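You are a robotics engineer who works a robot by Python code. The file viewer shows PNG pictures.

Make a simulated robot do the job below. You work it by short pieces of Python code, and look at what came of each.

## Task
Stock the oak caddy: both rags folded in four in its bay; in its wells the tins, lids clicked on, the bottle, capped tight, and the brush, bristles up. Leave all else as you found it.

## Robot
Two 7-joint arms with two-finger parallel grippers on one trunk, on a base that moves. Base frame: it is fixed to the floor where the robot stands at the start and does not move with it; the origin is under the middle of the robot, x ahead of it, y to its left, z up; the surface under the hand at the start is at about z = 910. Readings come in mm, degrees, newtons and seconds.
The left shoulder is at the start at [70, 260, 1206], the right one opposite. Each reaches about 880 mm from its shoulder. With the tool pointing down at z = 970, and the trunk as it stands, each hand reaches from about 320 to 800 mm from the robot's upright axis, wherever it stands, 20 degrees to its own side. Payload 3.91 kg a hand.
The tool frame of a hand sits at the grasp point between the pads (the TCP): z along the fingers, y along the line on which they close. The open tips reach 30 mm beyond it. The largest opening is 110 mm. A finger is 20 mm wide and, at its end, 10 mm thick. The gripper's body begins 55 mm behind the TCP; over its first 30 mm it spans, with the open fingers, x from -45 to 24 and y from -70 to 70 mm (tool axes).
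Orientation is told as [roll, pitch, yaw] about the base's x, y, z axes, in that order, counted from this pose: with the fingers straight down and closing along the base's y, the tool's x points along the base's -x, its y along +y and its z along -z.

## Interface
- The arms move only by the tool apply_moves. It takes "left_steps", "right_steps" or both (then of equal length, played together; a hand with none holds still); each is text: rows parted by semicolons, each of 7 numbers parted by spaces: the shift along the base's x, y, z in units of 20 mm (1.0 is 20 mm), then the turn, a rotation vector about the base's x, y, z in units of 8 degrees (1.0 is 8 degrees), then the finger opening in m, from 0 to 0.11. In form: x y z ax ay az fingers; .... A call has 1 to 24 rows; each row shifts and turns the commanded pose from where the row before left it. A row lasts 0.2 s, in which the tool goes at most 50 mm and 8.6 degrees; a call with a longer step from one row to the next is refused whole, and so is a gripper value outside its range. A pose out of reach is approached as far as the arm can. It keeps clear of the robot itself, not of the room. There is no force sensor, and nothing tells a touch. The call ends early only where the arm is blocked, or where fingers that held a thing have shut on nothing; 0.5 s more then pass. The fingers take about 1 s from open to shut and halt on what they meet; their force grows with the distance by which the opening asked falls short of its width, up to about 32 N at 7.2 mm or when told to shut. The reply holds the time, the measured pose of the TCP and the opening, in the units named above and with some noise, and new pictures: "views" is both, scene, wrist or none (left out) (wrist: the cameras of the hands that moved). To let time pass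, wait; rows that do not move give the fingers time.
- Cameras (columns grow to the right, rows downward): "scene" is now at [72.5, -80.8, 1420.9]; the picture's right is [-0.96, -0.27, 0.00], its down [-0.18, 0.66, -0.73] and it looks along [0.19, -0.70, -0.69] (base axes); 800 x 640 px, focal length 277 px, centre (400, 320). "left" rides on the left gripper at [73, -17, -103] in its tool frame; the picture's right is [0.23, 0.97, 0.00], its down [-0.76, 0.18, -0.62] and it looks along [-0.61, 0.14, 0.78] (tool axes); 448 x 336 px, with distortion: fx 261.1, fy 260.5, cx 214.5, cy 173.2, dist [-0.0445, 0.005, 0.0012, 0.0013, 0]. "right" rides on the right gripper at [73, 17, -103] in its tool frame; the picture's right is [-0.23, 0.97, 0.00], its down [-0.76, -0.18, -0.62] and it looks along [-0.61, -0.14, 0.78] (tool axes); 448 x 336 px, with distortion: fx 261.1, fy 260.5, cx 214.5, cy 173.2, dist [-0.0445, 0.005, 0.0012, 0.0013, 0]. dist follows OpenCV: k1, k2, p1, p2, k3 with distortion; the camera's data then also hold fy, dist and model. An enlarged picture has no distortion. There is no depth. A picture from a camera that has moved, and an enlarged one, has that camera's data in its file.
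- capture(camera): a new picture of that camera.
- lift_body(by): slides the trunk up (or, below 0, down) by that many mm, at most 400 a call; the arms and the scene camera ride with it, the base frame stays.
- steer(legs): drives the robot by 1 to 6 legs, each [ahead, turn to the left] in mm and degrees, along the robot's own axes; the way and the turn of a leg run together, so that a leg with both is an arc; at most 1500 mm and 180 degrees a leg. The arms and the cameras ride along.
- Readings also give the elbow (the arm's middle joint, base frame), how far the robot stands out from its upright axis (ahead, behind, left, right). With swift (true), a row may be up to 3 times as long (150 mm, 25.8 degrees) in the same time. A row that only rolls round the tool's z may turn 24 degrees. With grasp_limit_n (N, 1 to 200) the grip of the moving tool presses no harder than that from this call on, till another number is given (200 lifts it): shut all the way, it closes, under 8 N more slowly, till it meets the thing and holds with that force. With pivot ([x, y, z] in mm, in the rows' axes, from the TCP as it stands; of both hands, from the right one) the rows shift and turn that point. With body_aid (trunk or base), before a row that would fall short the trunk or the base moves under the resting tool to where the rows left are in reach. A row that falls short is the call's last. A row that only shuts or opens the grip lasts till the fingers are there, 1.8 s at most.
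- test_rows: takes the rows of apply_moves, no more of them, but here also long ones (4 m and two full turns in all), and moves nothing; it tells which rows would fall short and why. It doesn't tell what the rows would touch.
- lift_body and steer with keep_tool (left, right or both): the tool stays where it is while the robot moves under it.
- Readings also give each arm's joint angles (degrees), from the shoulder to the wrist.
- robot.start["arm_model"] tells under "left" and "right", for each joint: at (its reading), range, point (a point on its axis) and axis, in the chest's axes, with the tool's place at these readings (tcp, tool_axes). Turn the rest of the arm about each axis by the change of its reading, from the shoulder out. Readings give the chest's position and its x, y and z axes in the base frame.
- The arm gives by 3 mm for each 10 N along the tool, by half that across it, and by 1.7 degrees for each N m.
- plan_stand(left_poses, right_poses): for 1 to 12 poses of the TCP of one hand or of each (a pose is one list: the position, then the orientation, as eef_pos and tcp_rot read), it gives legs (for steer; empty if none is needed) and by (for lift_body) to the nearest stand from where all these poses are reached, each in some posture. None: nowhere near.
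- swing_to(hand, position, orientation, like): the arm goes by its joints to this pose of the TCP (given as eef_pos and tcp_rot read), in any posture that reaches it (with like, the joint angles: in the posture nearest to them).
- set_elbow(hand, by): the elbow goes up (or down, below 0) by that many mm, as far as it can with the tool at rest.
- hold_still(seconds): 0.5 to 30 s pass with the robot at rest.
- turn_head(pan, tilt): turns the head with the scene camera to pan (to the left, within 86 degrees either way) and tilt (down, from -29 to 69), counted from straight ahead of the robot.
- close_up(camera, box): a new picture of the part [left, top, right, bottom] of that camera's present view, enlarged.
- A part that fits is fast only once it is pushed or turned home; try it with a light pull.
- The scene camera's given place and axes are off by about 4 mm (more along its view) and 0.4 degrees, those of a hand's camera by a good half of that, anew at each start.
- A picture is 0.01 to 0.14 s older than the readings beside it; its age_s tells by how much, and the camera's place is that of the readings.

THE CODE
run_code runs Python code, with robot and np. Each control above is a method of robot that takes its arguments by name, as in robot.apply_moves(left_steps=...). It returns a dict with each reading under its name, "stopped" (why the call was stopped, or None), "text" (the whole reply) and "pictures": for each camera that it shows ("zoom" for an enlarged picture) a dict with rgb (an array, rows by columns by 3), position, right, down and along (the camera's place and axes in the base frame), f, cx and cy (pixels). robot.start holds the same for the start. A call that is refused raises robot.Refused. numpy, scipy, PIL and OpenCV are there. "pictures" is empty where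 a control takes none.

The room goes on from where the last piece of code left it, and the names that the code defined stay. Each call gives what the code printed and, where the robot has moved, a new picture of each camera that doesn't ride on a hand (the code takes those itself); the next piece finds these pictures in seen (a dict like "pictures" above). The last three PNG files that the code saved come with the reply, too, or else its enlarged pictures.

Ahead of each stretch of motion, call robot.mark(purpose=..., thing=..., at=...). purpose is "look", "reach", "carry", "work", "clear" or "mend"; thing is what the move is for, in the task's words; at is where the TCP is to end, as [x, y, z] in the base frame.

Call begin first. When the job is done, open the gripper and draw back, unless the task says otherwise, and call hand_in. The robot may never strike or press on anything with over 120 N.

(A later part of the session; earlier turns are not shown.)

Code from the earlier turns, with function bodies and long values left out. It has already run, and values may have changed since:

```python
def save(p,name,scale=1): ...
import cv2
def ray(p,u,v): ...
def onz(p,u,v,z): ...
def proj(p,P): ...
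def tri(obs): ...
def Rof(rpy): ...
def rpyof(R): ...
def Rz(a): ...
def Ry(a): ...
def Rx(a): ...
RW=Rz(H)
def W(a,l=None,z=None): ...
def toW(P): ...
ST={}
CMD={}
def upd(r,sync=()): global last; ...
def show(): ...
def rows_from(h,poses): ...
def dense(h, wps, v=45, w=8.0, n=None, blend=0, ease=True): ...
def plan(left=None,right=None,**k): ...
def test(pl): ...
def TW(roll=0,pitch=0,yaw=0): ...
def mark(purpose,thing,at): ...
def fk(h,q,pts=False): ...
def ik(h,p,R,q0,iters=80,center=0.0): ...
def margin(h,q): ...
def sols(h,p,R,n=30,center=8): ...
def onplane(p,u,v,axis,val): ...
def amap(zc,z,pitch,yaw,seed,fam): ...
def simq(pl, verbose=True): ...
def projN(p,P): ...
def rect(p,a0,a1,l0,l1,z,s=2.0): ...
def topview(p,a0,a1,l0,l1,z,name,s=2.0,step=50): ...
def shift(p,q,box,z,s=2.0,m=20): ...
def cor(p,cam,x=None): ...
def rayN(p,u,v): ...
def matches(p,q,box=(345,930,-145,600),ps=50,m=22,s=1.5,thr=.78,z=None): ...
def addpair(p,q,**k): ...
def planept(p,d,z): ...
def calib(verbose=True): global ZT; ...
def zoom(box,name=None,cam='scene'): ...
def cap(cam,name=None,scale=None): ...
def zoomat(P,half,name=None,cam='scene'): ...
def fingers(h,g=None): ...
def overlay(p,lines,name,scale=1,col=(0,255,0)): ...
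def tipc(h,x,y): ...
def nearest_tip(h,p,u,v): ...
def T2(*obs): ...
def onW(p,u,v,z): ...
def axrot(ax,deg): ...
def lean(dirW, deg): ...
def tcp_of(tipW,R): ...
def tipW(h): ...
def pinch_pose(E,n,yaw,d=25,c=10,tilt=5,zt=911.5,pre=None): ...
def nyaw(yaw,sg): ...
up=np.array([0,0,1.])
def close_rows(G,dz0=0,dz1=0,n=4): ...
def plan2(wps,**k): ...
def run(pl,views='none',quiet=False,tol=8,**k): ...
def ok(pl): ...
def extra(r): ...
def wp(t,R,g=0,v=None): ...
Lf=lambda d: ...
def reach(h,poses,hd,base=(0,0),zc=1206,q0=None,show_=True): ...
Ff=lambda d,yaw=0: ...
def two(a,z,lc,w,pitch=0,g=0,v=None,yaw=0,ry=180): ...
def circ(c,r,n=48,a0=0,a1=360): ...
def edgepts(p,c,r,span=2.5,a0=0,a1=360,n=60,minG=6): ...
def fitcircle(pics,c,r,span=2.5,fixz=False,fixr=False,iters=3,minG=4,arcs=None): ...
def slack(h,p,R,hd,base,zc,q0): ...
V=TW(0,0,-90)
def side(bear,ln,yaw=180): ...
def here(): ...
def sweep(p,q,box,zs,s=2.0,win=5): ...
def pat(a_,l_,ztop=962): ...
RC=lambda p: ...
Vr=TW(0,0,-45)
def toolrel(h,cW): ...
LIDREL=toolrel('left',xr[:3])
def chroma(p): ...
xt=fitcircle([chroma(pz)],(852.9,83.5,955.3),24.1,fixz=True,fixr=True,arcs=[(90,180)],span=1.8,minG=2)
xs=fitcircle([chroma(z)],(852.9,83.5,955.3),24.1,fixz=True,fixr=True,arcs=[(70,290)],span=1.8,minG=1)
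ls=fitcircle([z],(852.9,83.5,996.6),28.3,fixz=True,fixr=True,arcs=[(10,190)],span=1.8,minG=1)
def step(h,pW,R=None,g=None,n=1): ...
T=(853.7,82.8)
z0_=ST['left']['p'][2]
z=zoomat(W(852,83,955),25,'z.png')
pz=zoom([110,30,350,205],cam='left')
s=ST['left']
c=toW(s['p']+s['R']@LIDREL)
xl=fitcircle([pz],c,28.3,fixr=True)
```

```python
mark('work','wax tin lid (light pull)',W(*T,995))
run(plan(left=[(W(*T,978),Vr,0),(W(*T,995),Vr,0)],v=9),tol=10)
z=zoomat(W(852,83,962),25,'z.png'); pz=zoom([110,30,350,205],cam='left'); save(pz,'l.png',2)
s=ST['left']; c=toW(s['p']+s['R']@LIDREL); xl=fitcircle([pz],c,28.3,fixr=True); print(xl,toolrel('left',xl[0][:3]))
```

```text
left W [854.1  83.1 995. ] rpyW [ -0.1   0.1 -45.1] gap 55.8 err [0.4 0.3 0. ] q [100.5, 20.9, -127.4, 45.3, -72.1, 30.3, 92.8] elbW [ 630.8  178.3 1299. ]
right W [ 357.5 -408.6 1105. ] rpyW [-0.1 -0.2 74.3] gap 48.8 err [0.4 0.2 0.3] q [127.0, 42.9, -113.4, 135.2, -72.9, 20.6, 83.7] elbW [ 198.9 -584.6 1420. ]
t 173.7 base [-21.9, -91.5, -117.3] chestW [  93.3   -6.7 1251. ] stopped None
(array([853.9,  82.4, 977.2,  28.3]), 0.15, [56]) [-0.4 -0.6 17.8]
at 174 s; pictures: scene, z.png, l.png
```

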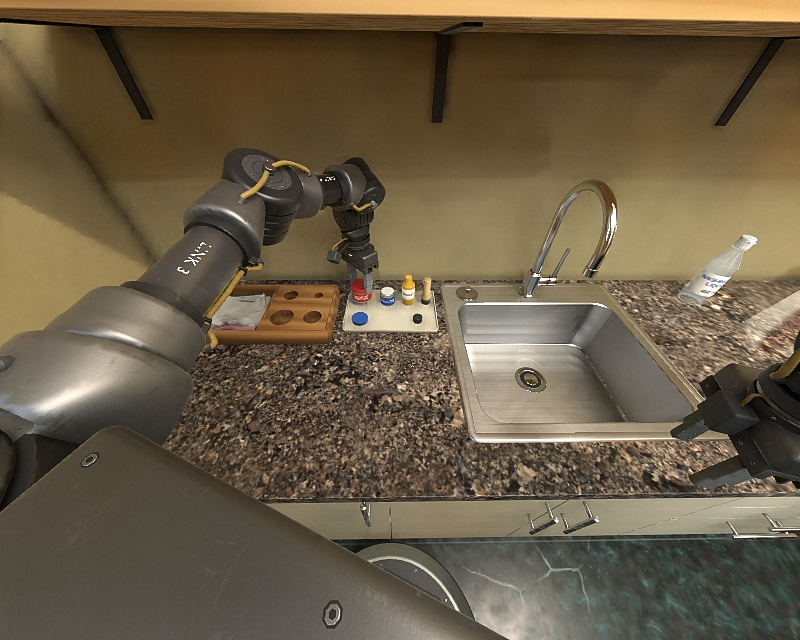

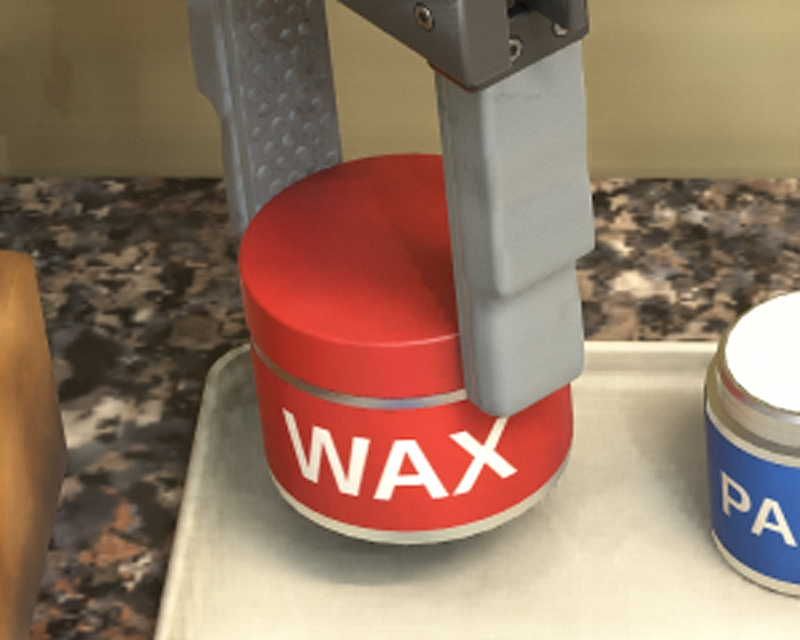

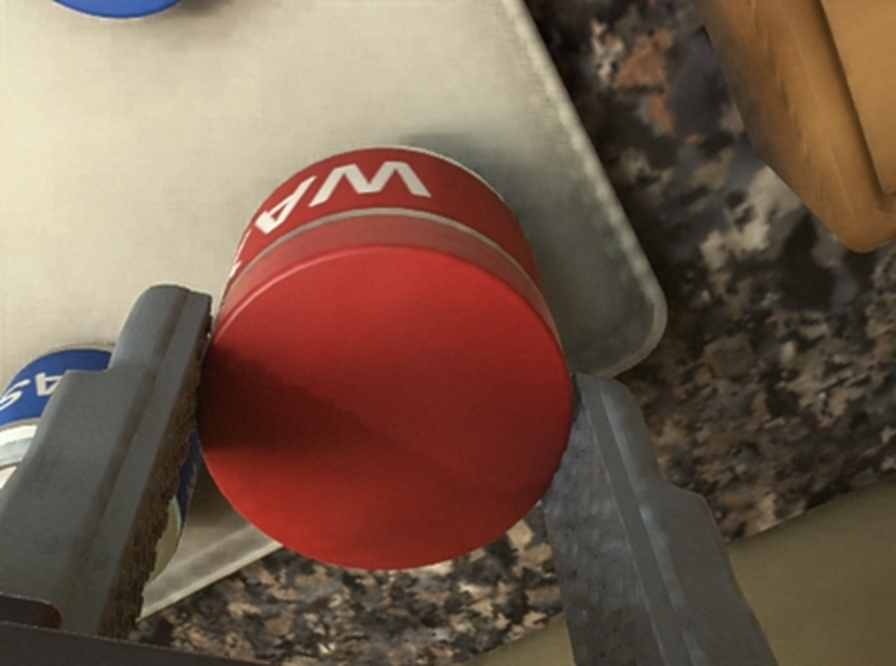

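```python
pl=plan(left=[(W(848,90,1030),Vr,0),(W(815,135,1048),Vr,0),(W(737.5,276.3,1046),Vr,0)],v=32,blend=.7)
if ok(pl):
    mark('carry','wax tin',W(737.5,276.3,1005)); run(pl)
    pz=zoom([110,0,350,205],cam='left')
    s=ST['left']; c=toW(s['p']+s['R']@np.array([-.4,-.6,17.8]))
    xl=fitcircle([pz],c,28.3,fixz=True); print('lid',xl)
    xb=fitcircle([pz],c-[0,0,45],27.7,fixz=True,fixr=True,arcs=[(85,185)],span=1.5); print('tin bottom',xb)
    xw=fitcircle([pz],(737.2,276.3,958),29.2,fixz=True,fixr=True,arcs=[(75,195)],span=1.5); print('well',xw)
    overlay(pz,[circ(xl[0][:3],28.3),circ(xb[0][:3],27.7),circ(xw[0][:3],29.2)],'l.png',2)
    z=zoomat(W(737,276,980),30,'z.png')
```

```text
every row is in reach
left W [ 737.6  276.4 1046.3] rpyW [ -0.1   0.1 -45.1] gap 55.8 err [0.1 0.1 0.3] q [120.0, 59.1, -125.3, 93.8, -80.1, 14.3, 98.2] elbW [ 553.9  424.  1343. ]
right W [ 357.5 -408.8 1104.6] rpyW [-0.  -0.2 74.3] gap 48.8 err [ 0.4  0.  -0.1] q [127.0, 42.9, -113.4, 135.2, -72.9, 20.6, 83.7] elbW [ 198.9 -584.6 1419. ]
t 176.2 base [-21.9, -91.5, -117.3] chestW [  93.5   -6.9 1250.6] stopped None
lid (array([ 737.6,  275.6, 1028.5,   28.3]), 0.09, [60])
tin bottom (array([737. , 276.1, 983.5,  27.7]), 0.14, [60])
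well (array([737.6, 276.5, 958. ,  29.2]), 0.08, [57])
at 176 s; pictures: scene, l.png, z.png
```

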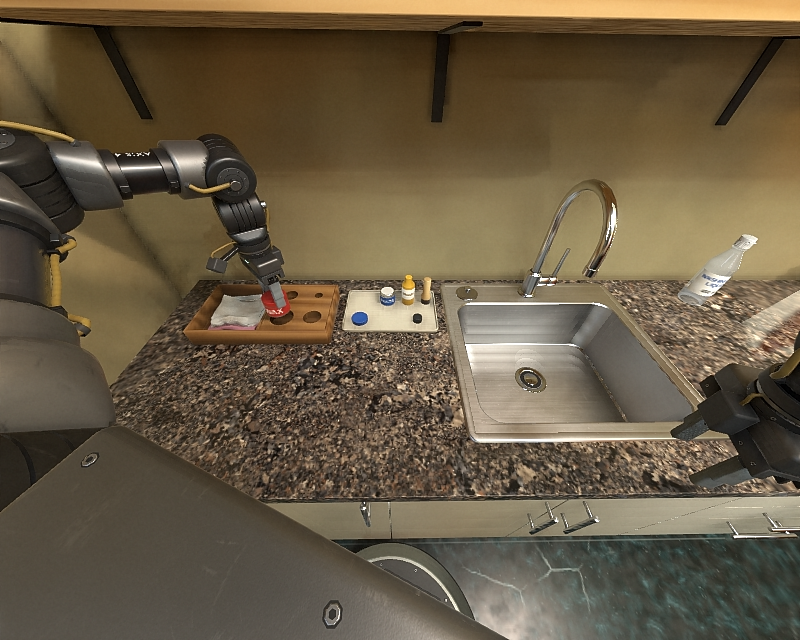

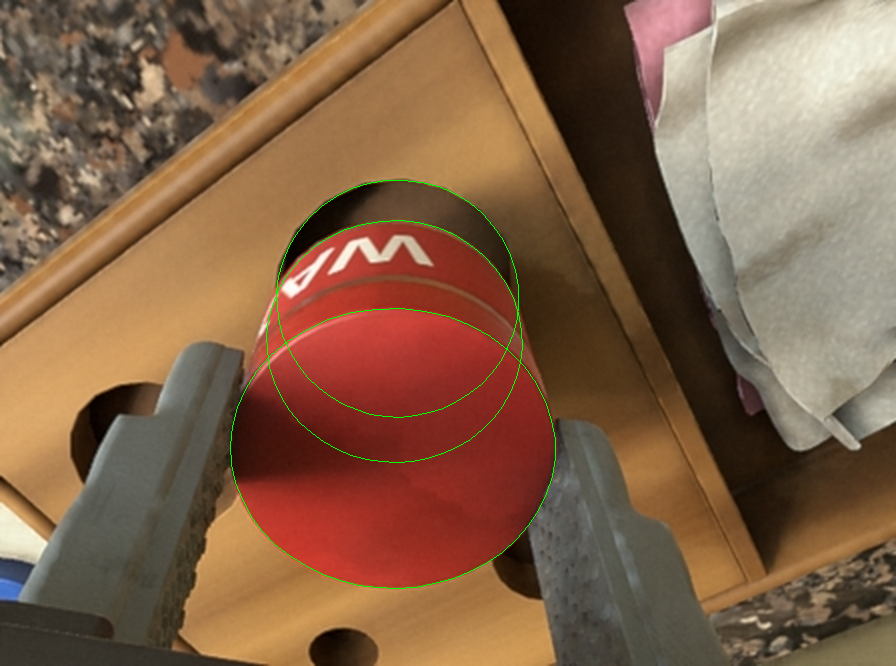

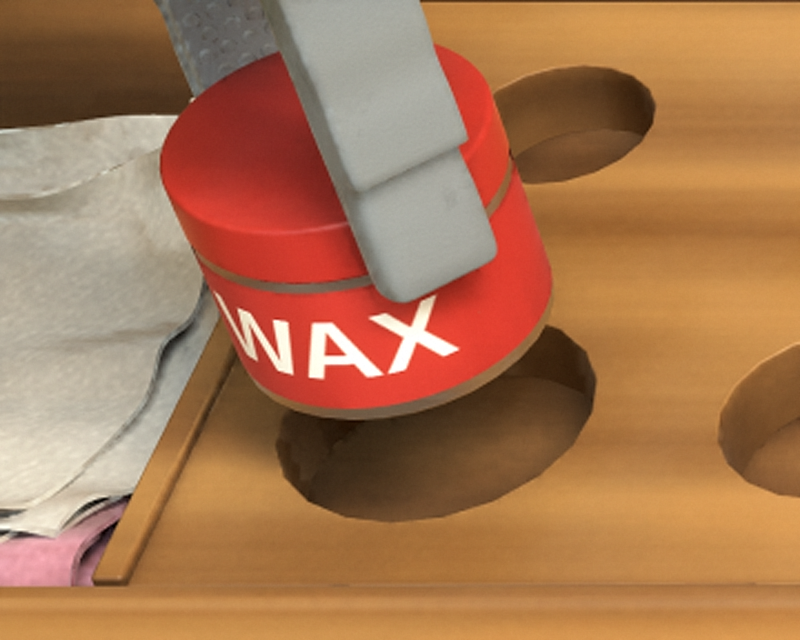

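```python
T=(737.9,276.8)
run(plan(left=[(W(*T,1028),Vr,0),(W(*T,1017),Vr,0,5)],v=10),quiet=True)
e=toW(ST['left']['p']-CMD['left']['p']); print(toW(ST['left']['p']),e)
if e[2]<1.5:
    step('left',(*T,1004),n=3)
z=zoomat(W(737,276,965),30,'z.png')
```

```text
[ 738.1  277.4 1017.3] [0.2 0.6 0.3]
cmd z 1004.0  meas [ 738.1  277.3 1004.3] err [0.2 0.5 0.3] rpy [ -0.1   0.1 -45.1] gap 55.8
at 179 s; pictures: scene, z.png
```

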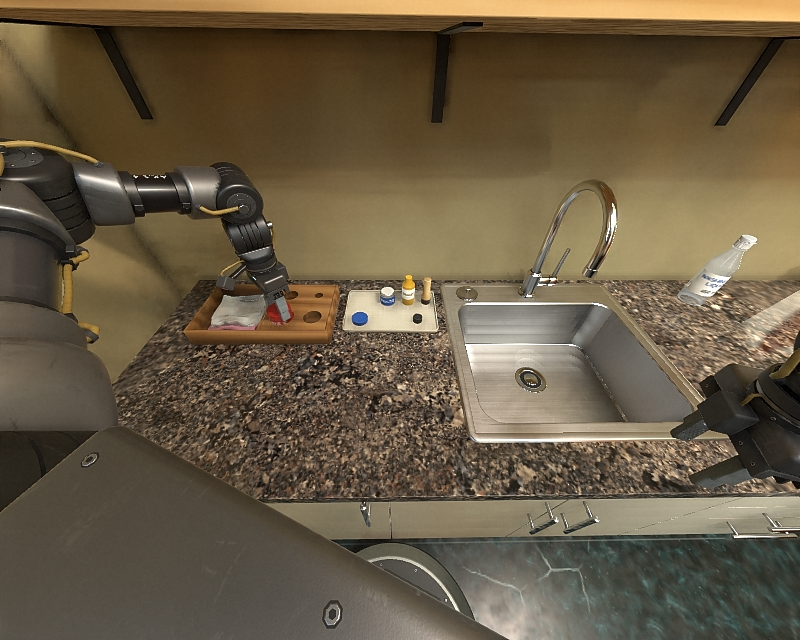

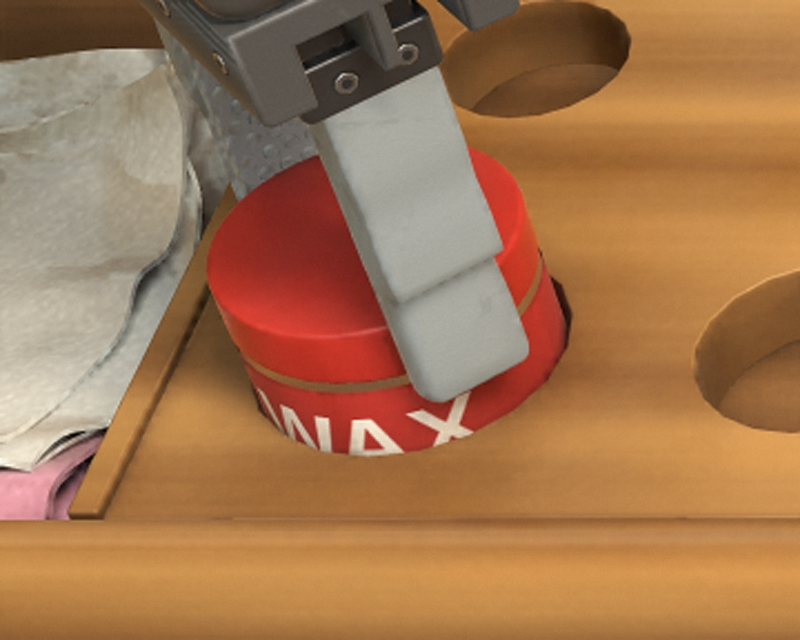

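```python
step('left',(*T,1002.3))
mark('clear','wax tin',W(*T,1035))
p0=CMD['left']['p']; run({'left':[(p0+up*1.0,Vr,66)]},quiet=True)
pl=plan(left=[(W(*T,1035),Vr,66),(W(745,230,1042),TW(0,0,-55),62),(W(772,100,1025),TW(0,0,-86),54),(W(772.9,83.2,975),V,53)],v=35,blend=.7)
if ok(pl):
    mark('reach','paste tin lid',W(772.9,83.2,945)); run(pl)
    pz=zoom([110,40,350,215],cam='left')
    xr=fitcircle([pz],(772.8,83.2,925.6),22.4,fixz=True); print(xr); overlay(pz,[circ(xr[0][:3],xr[0][3])],'l.png',2)
    z=zoomat(W(737,276,965),25,'z.png'); print('wax lid top',fitcircle([z],(737.5,276.4,986),28.3,fixr=True))
```

```text
cmd z 1002.3  meas [ 738.2  277.3 1003.7] err [0.3 0.5 1.4] rpy [ -0.1   0.1 -45.1] gap 55.8
every row is in reach
left W [773.4  83.7 974.7] rpyW [ -0.1   0.2 -89.9] gap 52.7 err [ 0.5  0.5 -0.3] q [105.7, 31.9, -126.1, 80.6, -64.9, 17.5, 70.3] elbW [ 624.7  252.  1324. ]
right W [ 357.6 -408.4 1104.8] rpyW [-0.  -0.2 74.3] gap 48.8 err [0.5 0.4 0.1] q [126.9, 42.9, -113.4, 135.2, -72.9, 20.5, 83.7] elbW [ 198.9 -584.6 1419. ]
t 182.2 base [-21.9, -91.5, -117.3] chestW [  93.5   -6.5 1251.2] stopped None
(array([772.9,  83.1, 925.6,  22.4]), 0.06, [60])
wax lid top (array([734.6, 275.7, 988.2,  28.3]), 0.09, [59])
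at 182 s; pictures: scene, l.png, z.png
```

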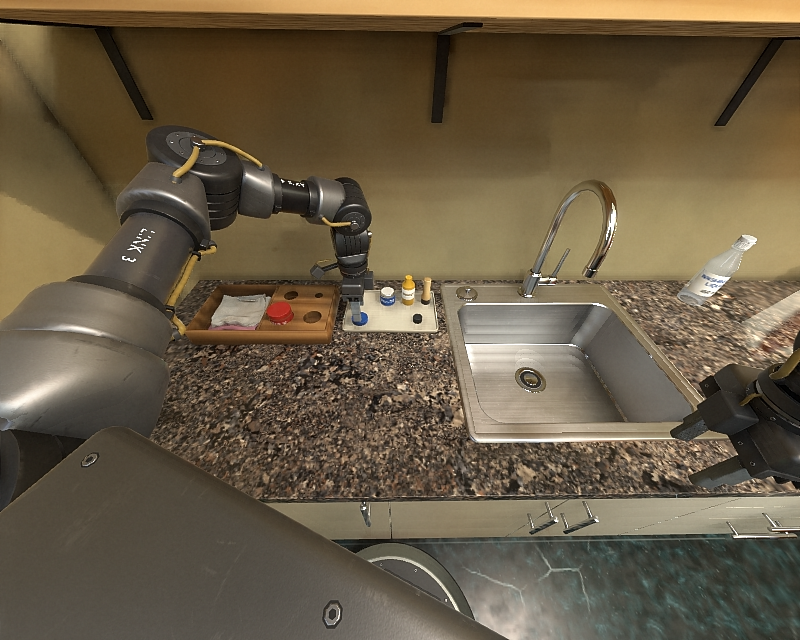

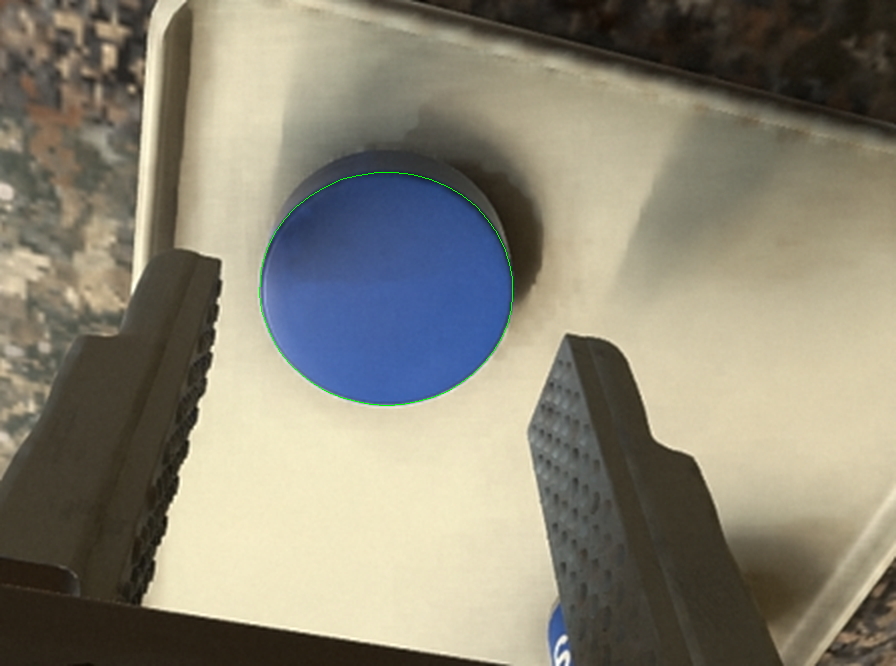

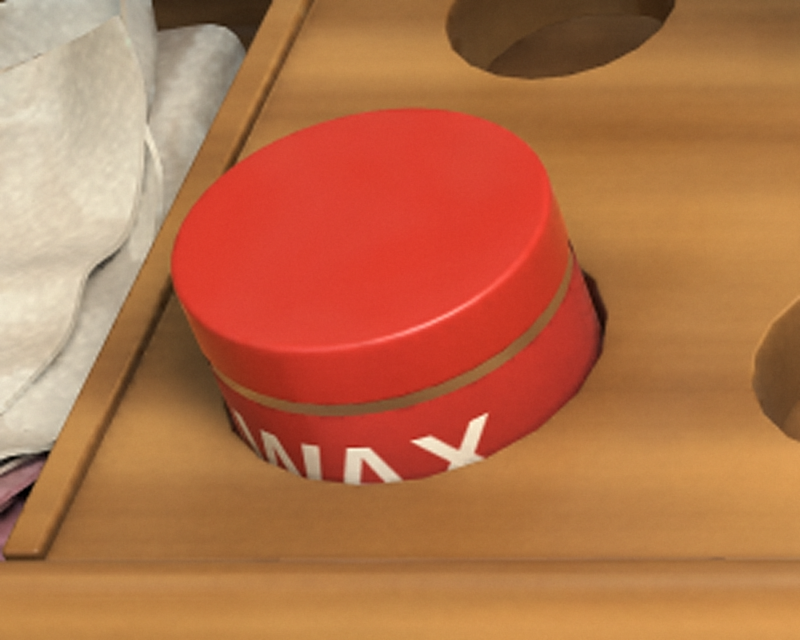

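```python
run(plan(left=[(W(773,82.8,945.3),V,53)],v=12),quiet=True)
run({'left':[(CMD['left']['p'],V,0)]})
pz=zoom([110,60,350,235],cam='left'); xr=fitcircle([pz],(773,83,925.6),22.4,fixz=True); LIDREL=toolrel('left',xr[0][:3]); print(xr,LIDREL)
if 42<ST['left']['g']<46:
    pl=plan(left=[(W(778,80,990),V,0),(W(805,55,1010),V,0),(W(853.4,8.3,1015),V,0)],v=28,blend=.6)
    if ok(pl):
        mark('carry','paste tin lid',W(853.4,8.3,978)); run(pl)
        pz=zoom([110,30,350,205],cam='left')
        s=ST['left']; c=toW(s['p']+s['R']@LIDREL)
        xl=fitcircle([pz],c,22.4,fixz=True); print('lid',xl,toolrel('left',xl[0][:3]))
        xt=fitcircle([pz],(853.2,8.4,955.3),18.0,fixz=True,fixr=True,arcs=[(40,140)],span=1.0); print('tin',xt)
        overlay(pz,[circ(xl[0][:3],xl[0][3]),circ(xt[0][:3],18)],'l.png',2)
        z=zoomat(W(853,8,968),25)
        xs=fitcircle([z],(853.2,8.4,955.3),18,fixz=True,fixr=True,arcs=[(60,300)],span=1.0); ls=fitcircle([z],c,22.4,fixz=True,fixr=True,arcs=[(-130,130)],span=1.5); print(xs,ls)
        overlay(z,[circ(xs[0][:3],18),circ(ls[0][:3],22.4)],'z.png')
```

```text
left W [773.4  83.1 945.4] rpyW [ -0.1   0.2 -89.9] gap 43.6 err [0.4 0.3 0.1] q [102.2, 31.6, -126.0, 79.2, -62.9, 15.6, 70.0] elbW [ 629.1  248.4 1305. ]
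right W [ 357.3 -408.5 1104.8] rpyW [-0.1 -0.2 74.3] gap 48.8 err [0.2 0.3 0.1] q [126.9, 42.9, -113.4, 135.2, -72.9, 20.5, 83.7] elbW [ 198.9 -584.6 1420. ]
t 184.6 base [-21.9, -91.5, -117.3] chestW [  93.1   -6.7 1251.2] stopped None
(array([772.5,  82.7, 925.6,  22.4]), 0.06, [57]) [-0.4 -0.8 19.8]
every row is in reach
left W [ 854.1    8.  1015.8] rpyW [ -0.1   0.2 -89.9] gap 43.6 err [ 0.7 -0.3  0.8] q [101.5, 7.9, -141.1, 36.4, -66.4, 45.8, 55.1] elbW [ 614.4   98.3 1303. ]
right W [ 357.3 -408.5 1104.8] rpyW [-0.1 -0.2 74.3] gap 48.8 err [0.2 0.3 0.1] q [126.9, 42.9, -113.4, 135.2, -72.9, 20.5, 83.7] elbW [ 198.9 -584.6 1420. ]
t 186.5 base [-21.9, -91.5, -117.3] chestW [  93.1   -6.6 1251.3] stopped None
lid (array([853. ,   7.7, 996. ,  22.6]), 0.12, [59]) [-0.3 -1.  19.8]
tin (array([853.9,   9.2, 955.3,  18. ]), 0.19, [60])
(array([852.8,   8.6, 955.3,  18. ]), 0.3, [54]) (array([853.2,   7.4, 996. ,  22.4]), 0.07, [40])
at 187 s; pictures: scene, l.png, z.png
```

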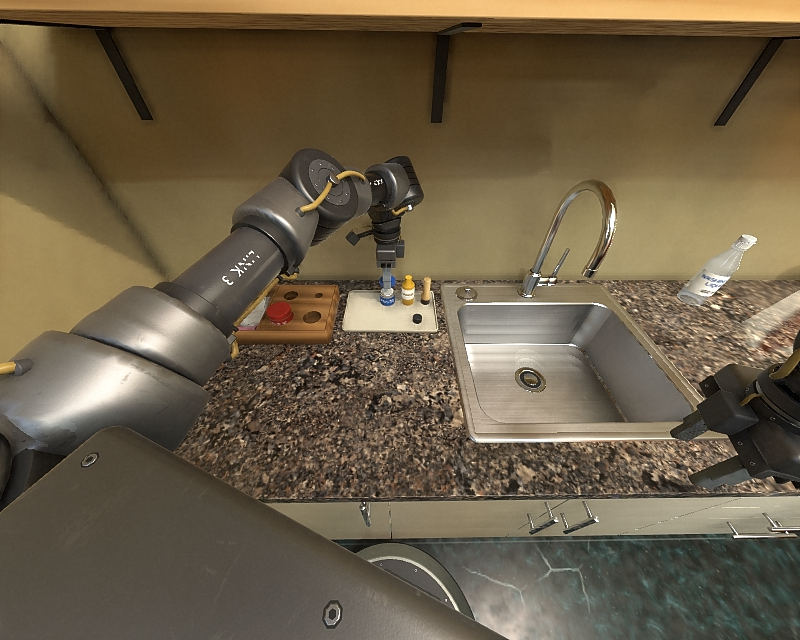

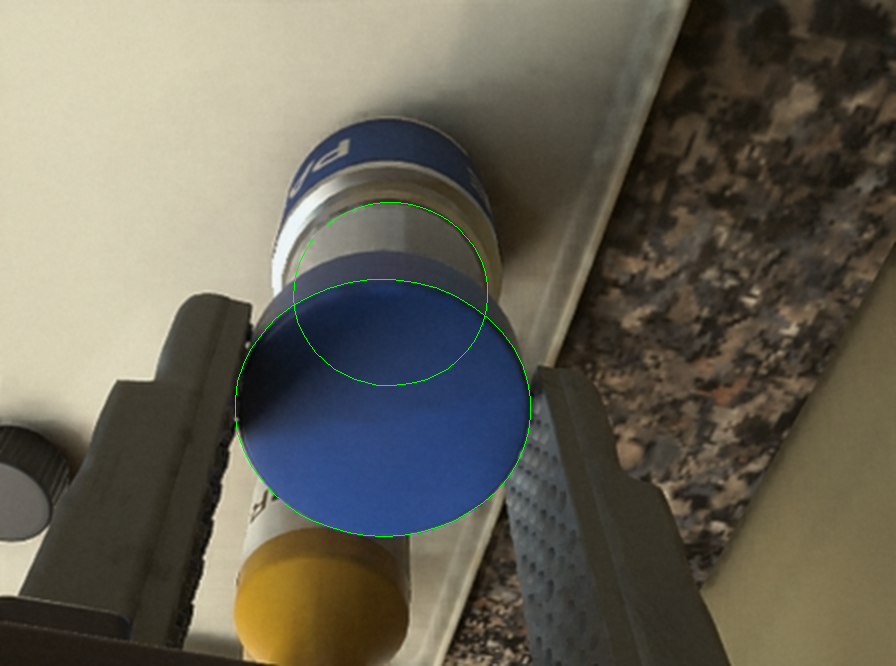

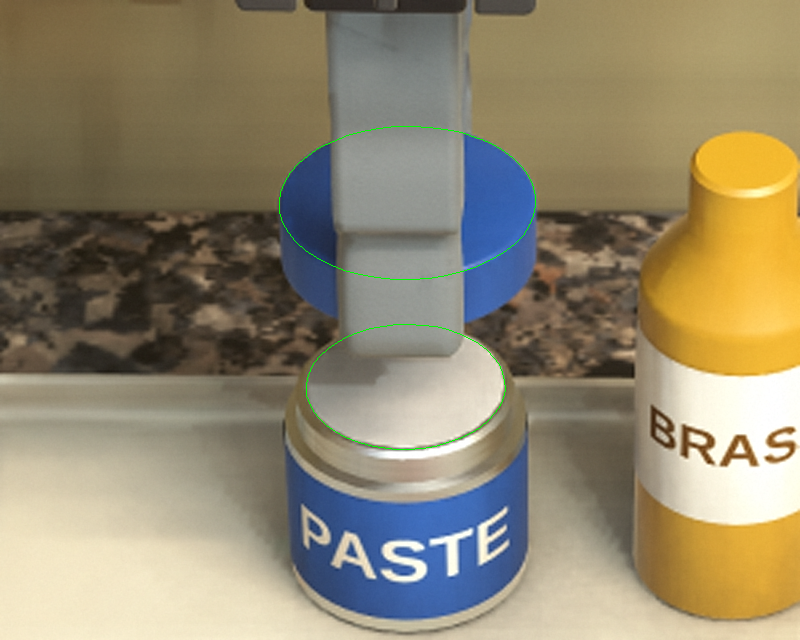

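```python
T=(853.7,9.4)
mark('work','paste tin lid (press on)',W(*T,979))
run(plan(left=[(W(*T,993),V,0),(W(*T,983),V,0,5)],v=12),quiet=True); print(toW(ST['left']['p']))
step('left',(*T,977),n=2); z0_=ST['left']['p'][2]
za=zoomat(W(853,8,950),22,'z0.png')
if abs(z0_-981)<1.5:
    for zz in(972,968,965):
        step('left',(*T,zz))
        if ST['left']['p'][2]<z0_-1.9: break
z=zoomat(W(853,8,950),22,'z.png'); pz=zoom([110,30,350,205],cam='left')
s=ST['left']; c=toW(s['p']+s['R']@LIDREL); xl=fitcircle([pz],c,22.4,fixr=True); print(xl,toolrel('left',xl[0][:3]))
```

```text
[854.4   9.4 983. ]
cmd z 977.0  meas [854.2   9.3 981.1] err [ 0.5 -0.1  4.1] rpy [  0.1   0.1 -89.9] gap 43.6
cmd z 972.0  meas [854.1   9.2 981. ] err [ 0.4 -0.2  9. ] rpy [  0.2   0.1 -89.8] gap 43.6
cmd z 968.0  meas [854.1   9.2 980.8] err [ 0.4 -0.2 12.8] rpy [  0.4   0.1 -89.8] gap 43.6
cmd z 965.0  meas [854.1   9.2 979.9] err [ 0.4 -0.2 14.9] rpy [  0.5   0.  -89.8] gap 43.7
(array([853.3,   9.4, 961.5,  22.4]), 0.07, [60]) [ 0.2 -0.9 18.4]
at 190 s; pictures: scene, z0.png, z.png
```

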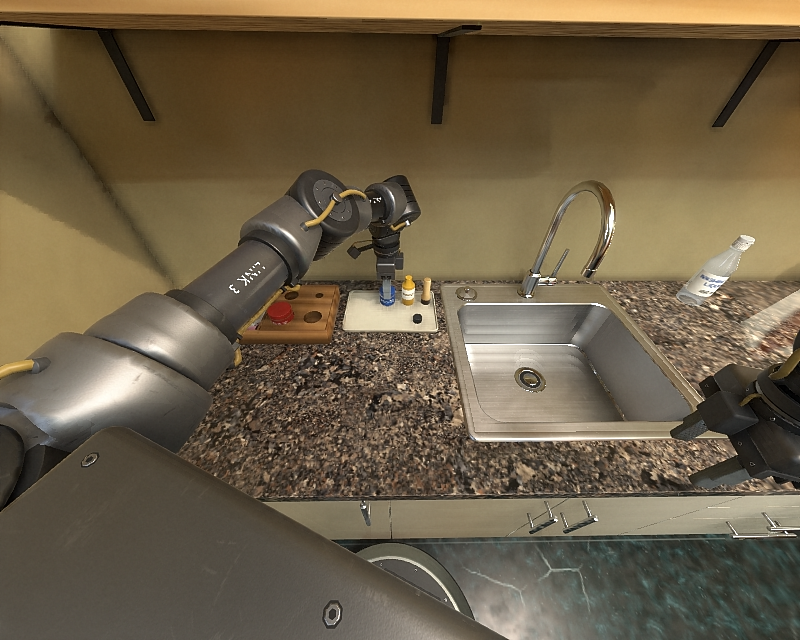

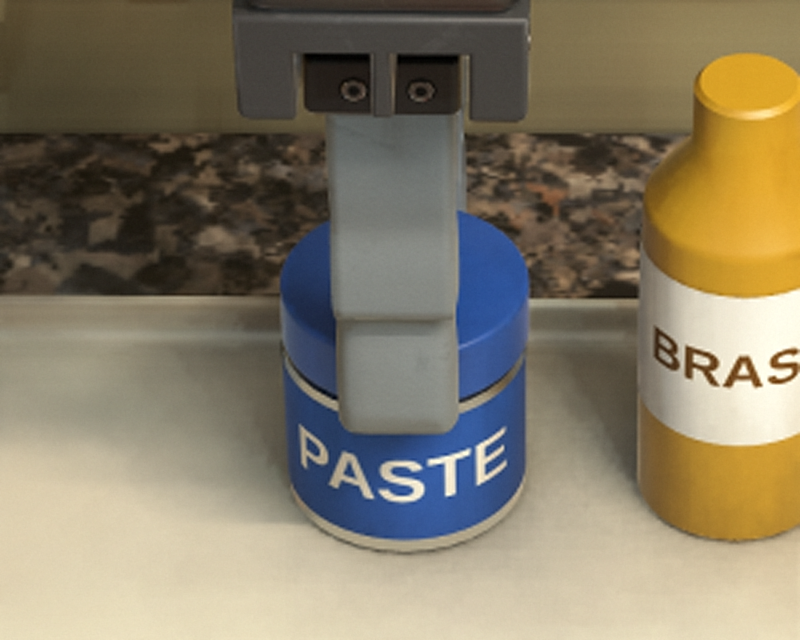

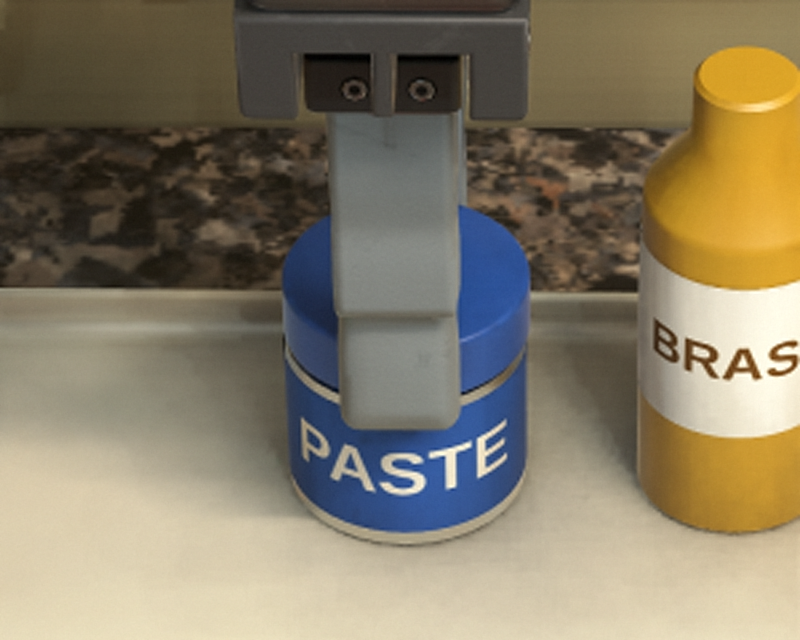

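```python
mark('work','paste tin lid (press on)',W(*T,990))
run(plan(left=[(W(*T,979.5),V,0)],v=8),quiet=True,tol=10)
run({'left':[(W(*T,980),V,53)]},quiet=True)
run({'left':[(W(*T,988),V,53),(W(*T,996),V,53),(W(*T,998),V,45),(W(*T,998),V,28),(W(*T,997),V,14),(W(*T,995),V,14)]})
za=zoomat(W(853,8,950),22,'z0.png'); pz=zoom([110,30,350,205],cam='left'); save(pz,'l.png',2)
step('left',(*T,987),n=2); z0_=ST['left']['p'][2]
for zz in(980,976,973,970):
    step('left',(*T,zz))
    if ST['left']['p'][2]<z0_-1.4: break
z=zoomat(W(853,8,950),22,'z.png')
```

```text
left W [854.1   9.7 995.8] rpyW [  0.    0.1 -89.9] gap 13.7 err [0.4 0.3 0.8] q [99.6, 8.7, -138.9, 36.5, -65.9, 42.9, 55.1] elbW [ 618.   102.7 1291. ]
right W [ 357.4 -408.7 1104.8] rpyW [-0.1 -0.2 74.3] gap 48.8 err [0.3 0.1 0.1] q [126.9, 42.9, -113.4, 135.2, -72.9, 20.5, 83.7] elbW [ 198.9 -584.6 1420. ]
t 193.7 base [-21.9, -91.5, -117.3] chestW [  93.3   -6.8 1251.3] stopped None
cmd z 987.0  meas [853.7   9.5 991.6] err [0.  0.1 4.6] rpy [  0.2   0.  -89.9] gap 13.7
cmd z 980.0  meas [853.4   9.3 991.3] err [-0.3 -0.1 11.3] rpy [  0.5   0.  -89.8] gap 13.7
cmd z 976.0  meas [853.5   9.8 990.3] err [-0.2  0.4 14.3] rpy [  0.6  -0.1 -89.8] gap 13.7
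cmd z 973.0  meas [853.3   9.6 990.2] err [-0.4  0.2 17.2] rpy [  0.7  -0.1 -89.8] gap 13.7
cmd z 970.0  meas [853.2   9.6 990.2] err [-0.5  0.2 20.2] rpy [  0.8  -0.1 -89.7] gap 13.7
at 197 s; pictures: scene, z0.png, l.png, z.png
```

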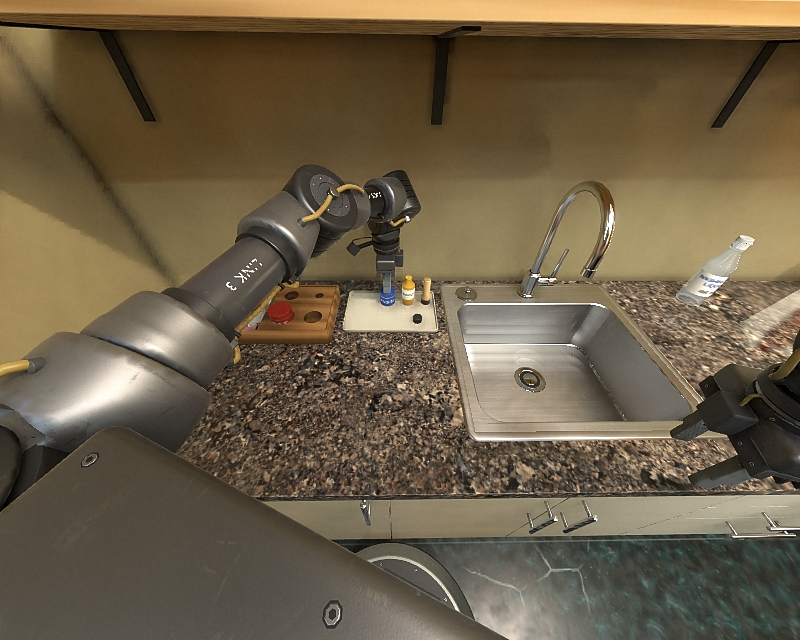

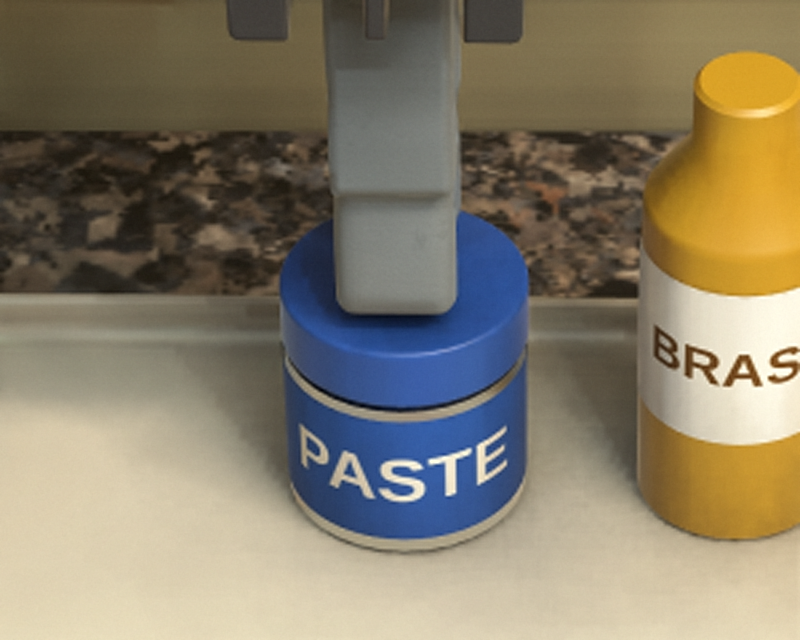

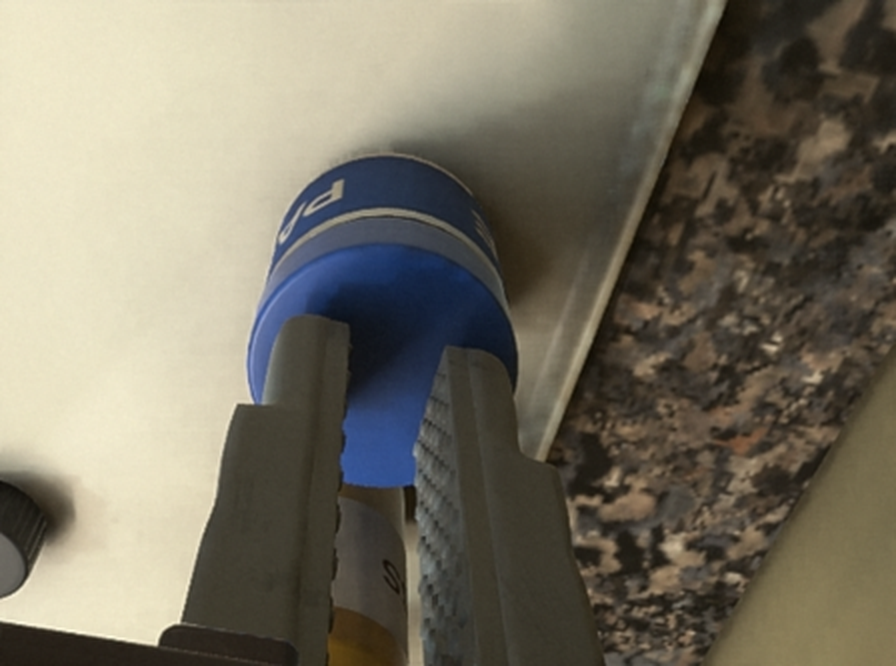

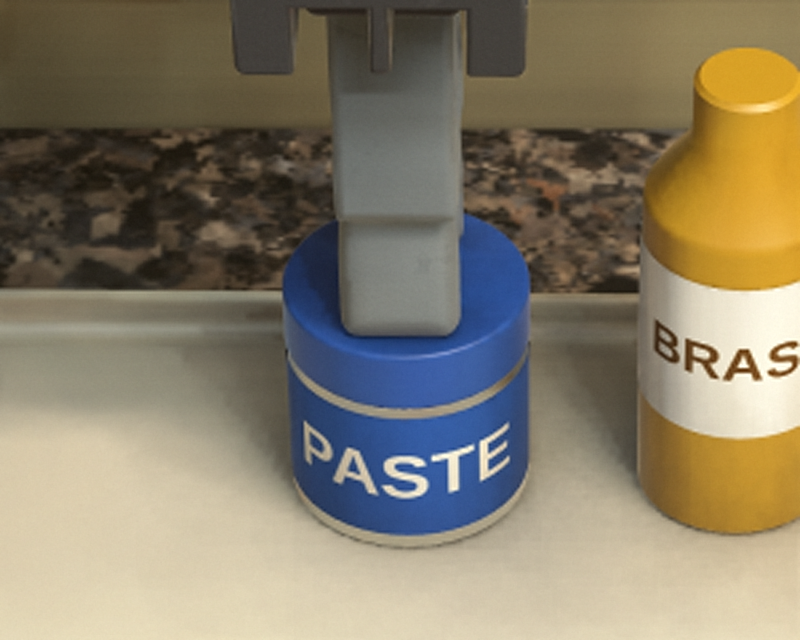

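```python
T=(853.4,9.3)
mark('work','paste tin lid (light pull)',W(*T,995))
run({'left':[(W(*T,980),V,14),(W(*T,990),V,14),(W(*T,995),V,14),(W(*T,995),V,34),(W(*T,995),V,53),(W(*T,994),V,53)]},quiet=True)
za=zoomat(W(853,8,950),22,'z0.png')
run({'left':[(W(*T,987),V,53),(W(*T,980),V,53)]},quiet=True)
run({'left':[(W(*T,980),V,0)]},quiet=True)
run(plan(left=[(W(*T,997),V,0)],v=9))
z=zoomat(W(853,8,960),22,'z.png'); pz=zoom([110,30,350,205],cam='left'); save(pz,'l.png',2)
s=ST['left']; c=toW(s['p']+s['R']@np.array([0,-.8,20.3])); xl=fitcircle([pz],c,22.4,fixr=True); LIDREL=toolrel('left',xl[0][:3]); print(xl,LIDREL)
```

```text
left W [853.4   9.1 997.8] rpyW [  0.    0.1 -89.9] gap 43.6 err [-0.  -0.2  0.8] q [99.6, 8.6, -138.4, 36.1, -66.7, 42.7, 54.6] elbW [ 617.1  101.6 1291. ]
right W [ 357.1 -408.7 1104.8] rpyW [-0.1 -0.2 74.3] gap 48.8 err [-0.   0.2  0.1] q [126.9, 42.9, -113.4, 135.2, -72.9, 20.5, 83.7] elbW [ 198.9 -584.5 1420. ]
t 201.5 base [-21.9, -91.5, -117.3] chestW [  92.9   -6.7 1251.3] stopped None
(array([852.4,   9. , 978.4,  22.4]), 0.07, [60]) [-0.2 -0.9 19.4]
at 202 s; pictures: scene, z0.png, z.png, l.png
```

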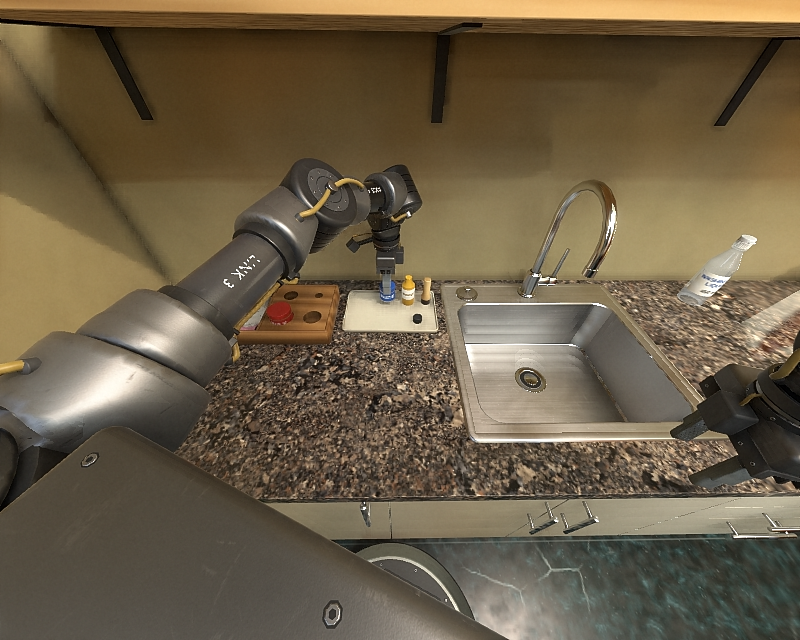

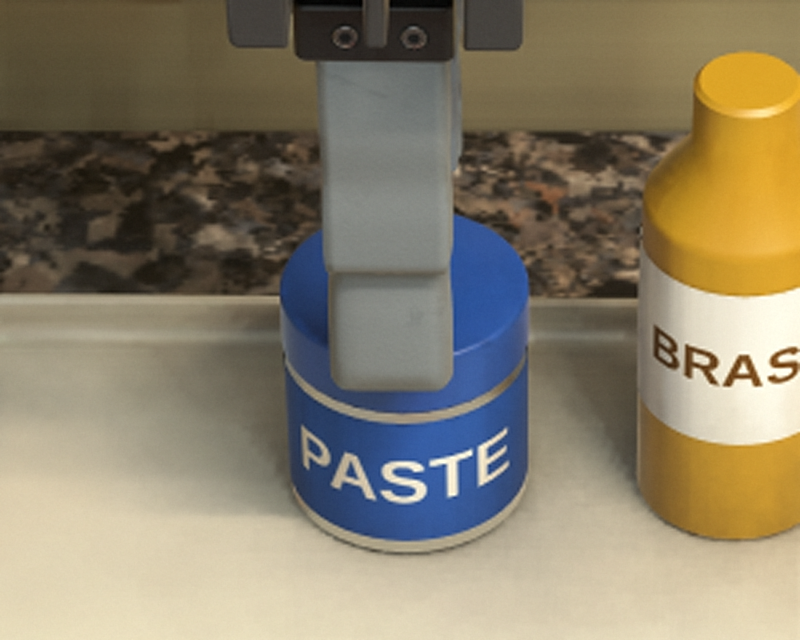

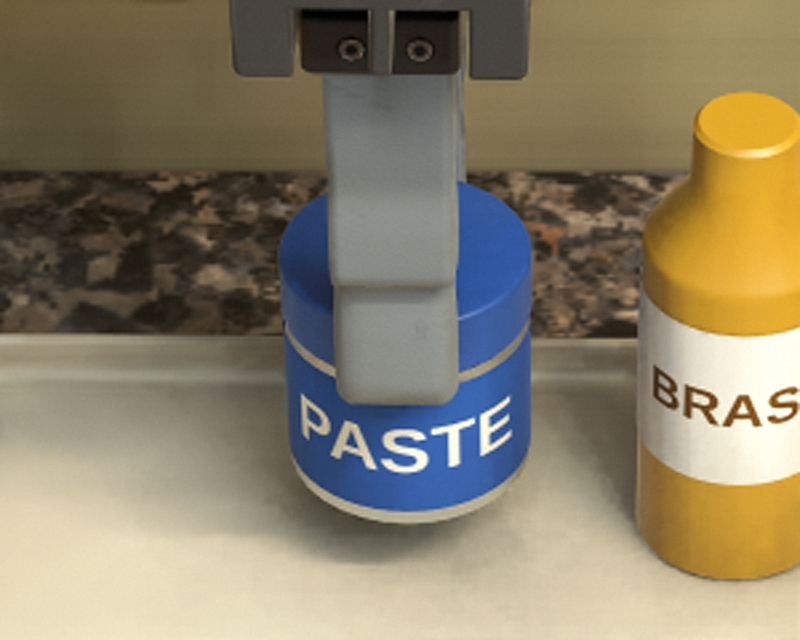

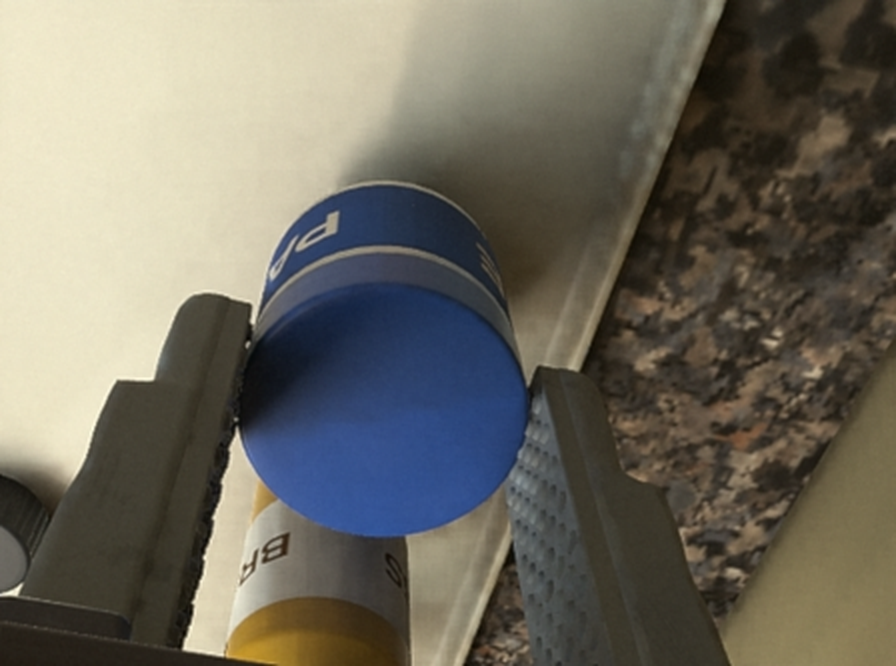

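```python
pl=plan(left=[(W(845,20,1030),V,0),(W(810,75,1048),V,0),(W(739.2,198.6,1048),V,0)],v=32,blend=.7)
if ok(pl):
    mark('carry','paste tin',W(739.2,198.6,1007)); run(pl)
    pz=zoom([110,0,350,205],cam='left')
    s=ST['left']; c=toW(s['p']+s['R']@np.array([-.3,-.9,20.2]))
    xl=fitcircle([pz],c,22.4,fixz=True); print('lid',xl)
    xb=fitcircle([pz],c-[0,0,45.5],21.8,fixz=True,fixr=True,arcs=[(40,140)],span=1.5); print('tin bottom',xb)
    xw=fitcircle([pz],(738.8,198.6,958),23.3,fixz=True,fixr=True,arcs=[(25,155)],span=1.5); print('well',xw)
    overlay(pz,[circ(xl[0][:3],22.4),circ(xb[0][:3],21.8),circ(xw[0][:3],23.3)],'l.png',2)
    z=zoomat(W(739,199,980),30)
    ls=fitcircle([z],c-[0,0,45.5],21.8,fixz=True,fixr=True,arcs=[(120,270)],span=1.5); ws=fitcircle([z],(738.8,198.6,958),23.3,fixz=True,fixr=True,arcs=[(100,300)],span=1.5); print(ls,ws)
    overlay(z,[circ(ls[0][:3],21.8),circ(ws[0][:3],23.3)],'z.png')
```

```text
every row is in reach
left W [ 739.9  198.7 1048. ] rpyW [  0.    0.1 -89.9] gap 43.6 err [0.7 0.1 0. ] q [119.5, 49.2, -127.7, 95.8, -73.8, 17.2, 64.8] elbW [ 579.3  369.2 1365. ]
right W [ 357.5 -408.6 1104.7] rpyW [-0.  -0.2 74.3] gap 48.8 err [0.4 0.2 0. ] q [127.0, 42.9, -113.4, 135.2, -72.9, 20.6, 83.7] elbW [ 198.9 -584.6 1419. ]
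t 203.8 base [-21.9, -91.5, -117.3] chestW [  93.5   -6.8 1250.7] stopped None
lid (array([ 739.1,  197.6, 1027.8,   22.3]), 0.21, [55])
tin bottom (array([739.3, 197.1, 982.3,  21.8]), 0.05, [60])
well (array([738.7, 198.6, 958. ,  23.3]), 0.11, [38])
(array([739.6, 197.7, 982.3,  21.8]), 0.07, [56]) (array([738.5, 198.1, 958. ,  23.3]), 0.08, [60])
at 204 s; pictures: scene, l.png, z.png
```

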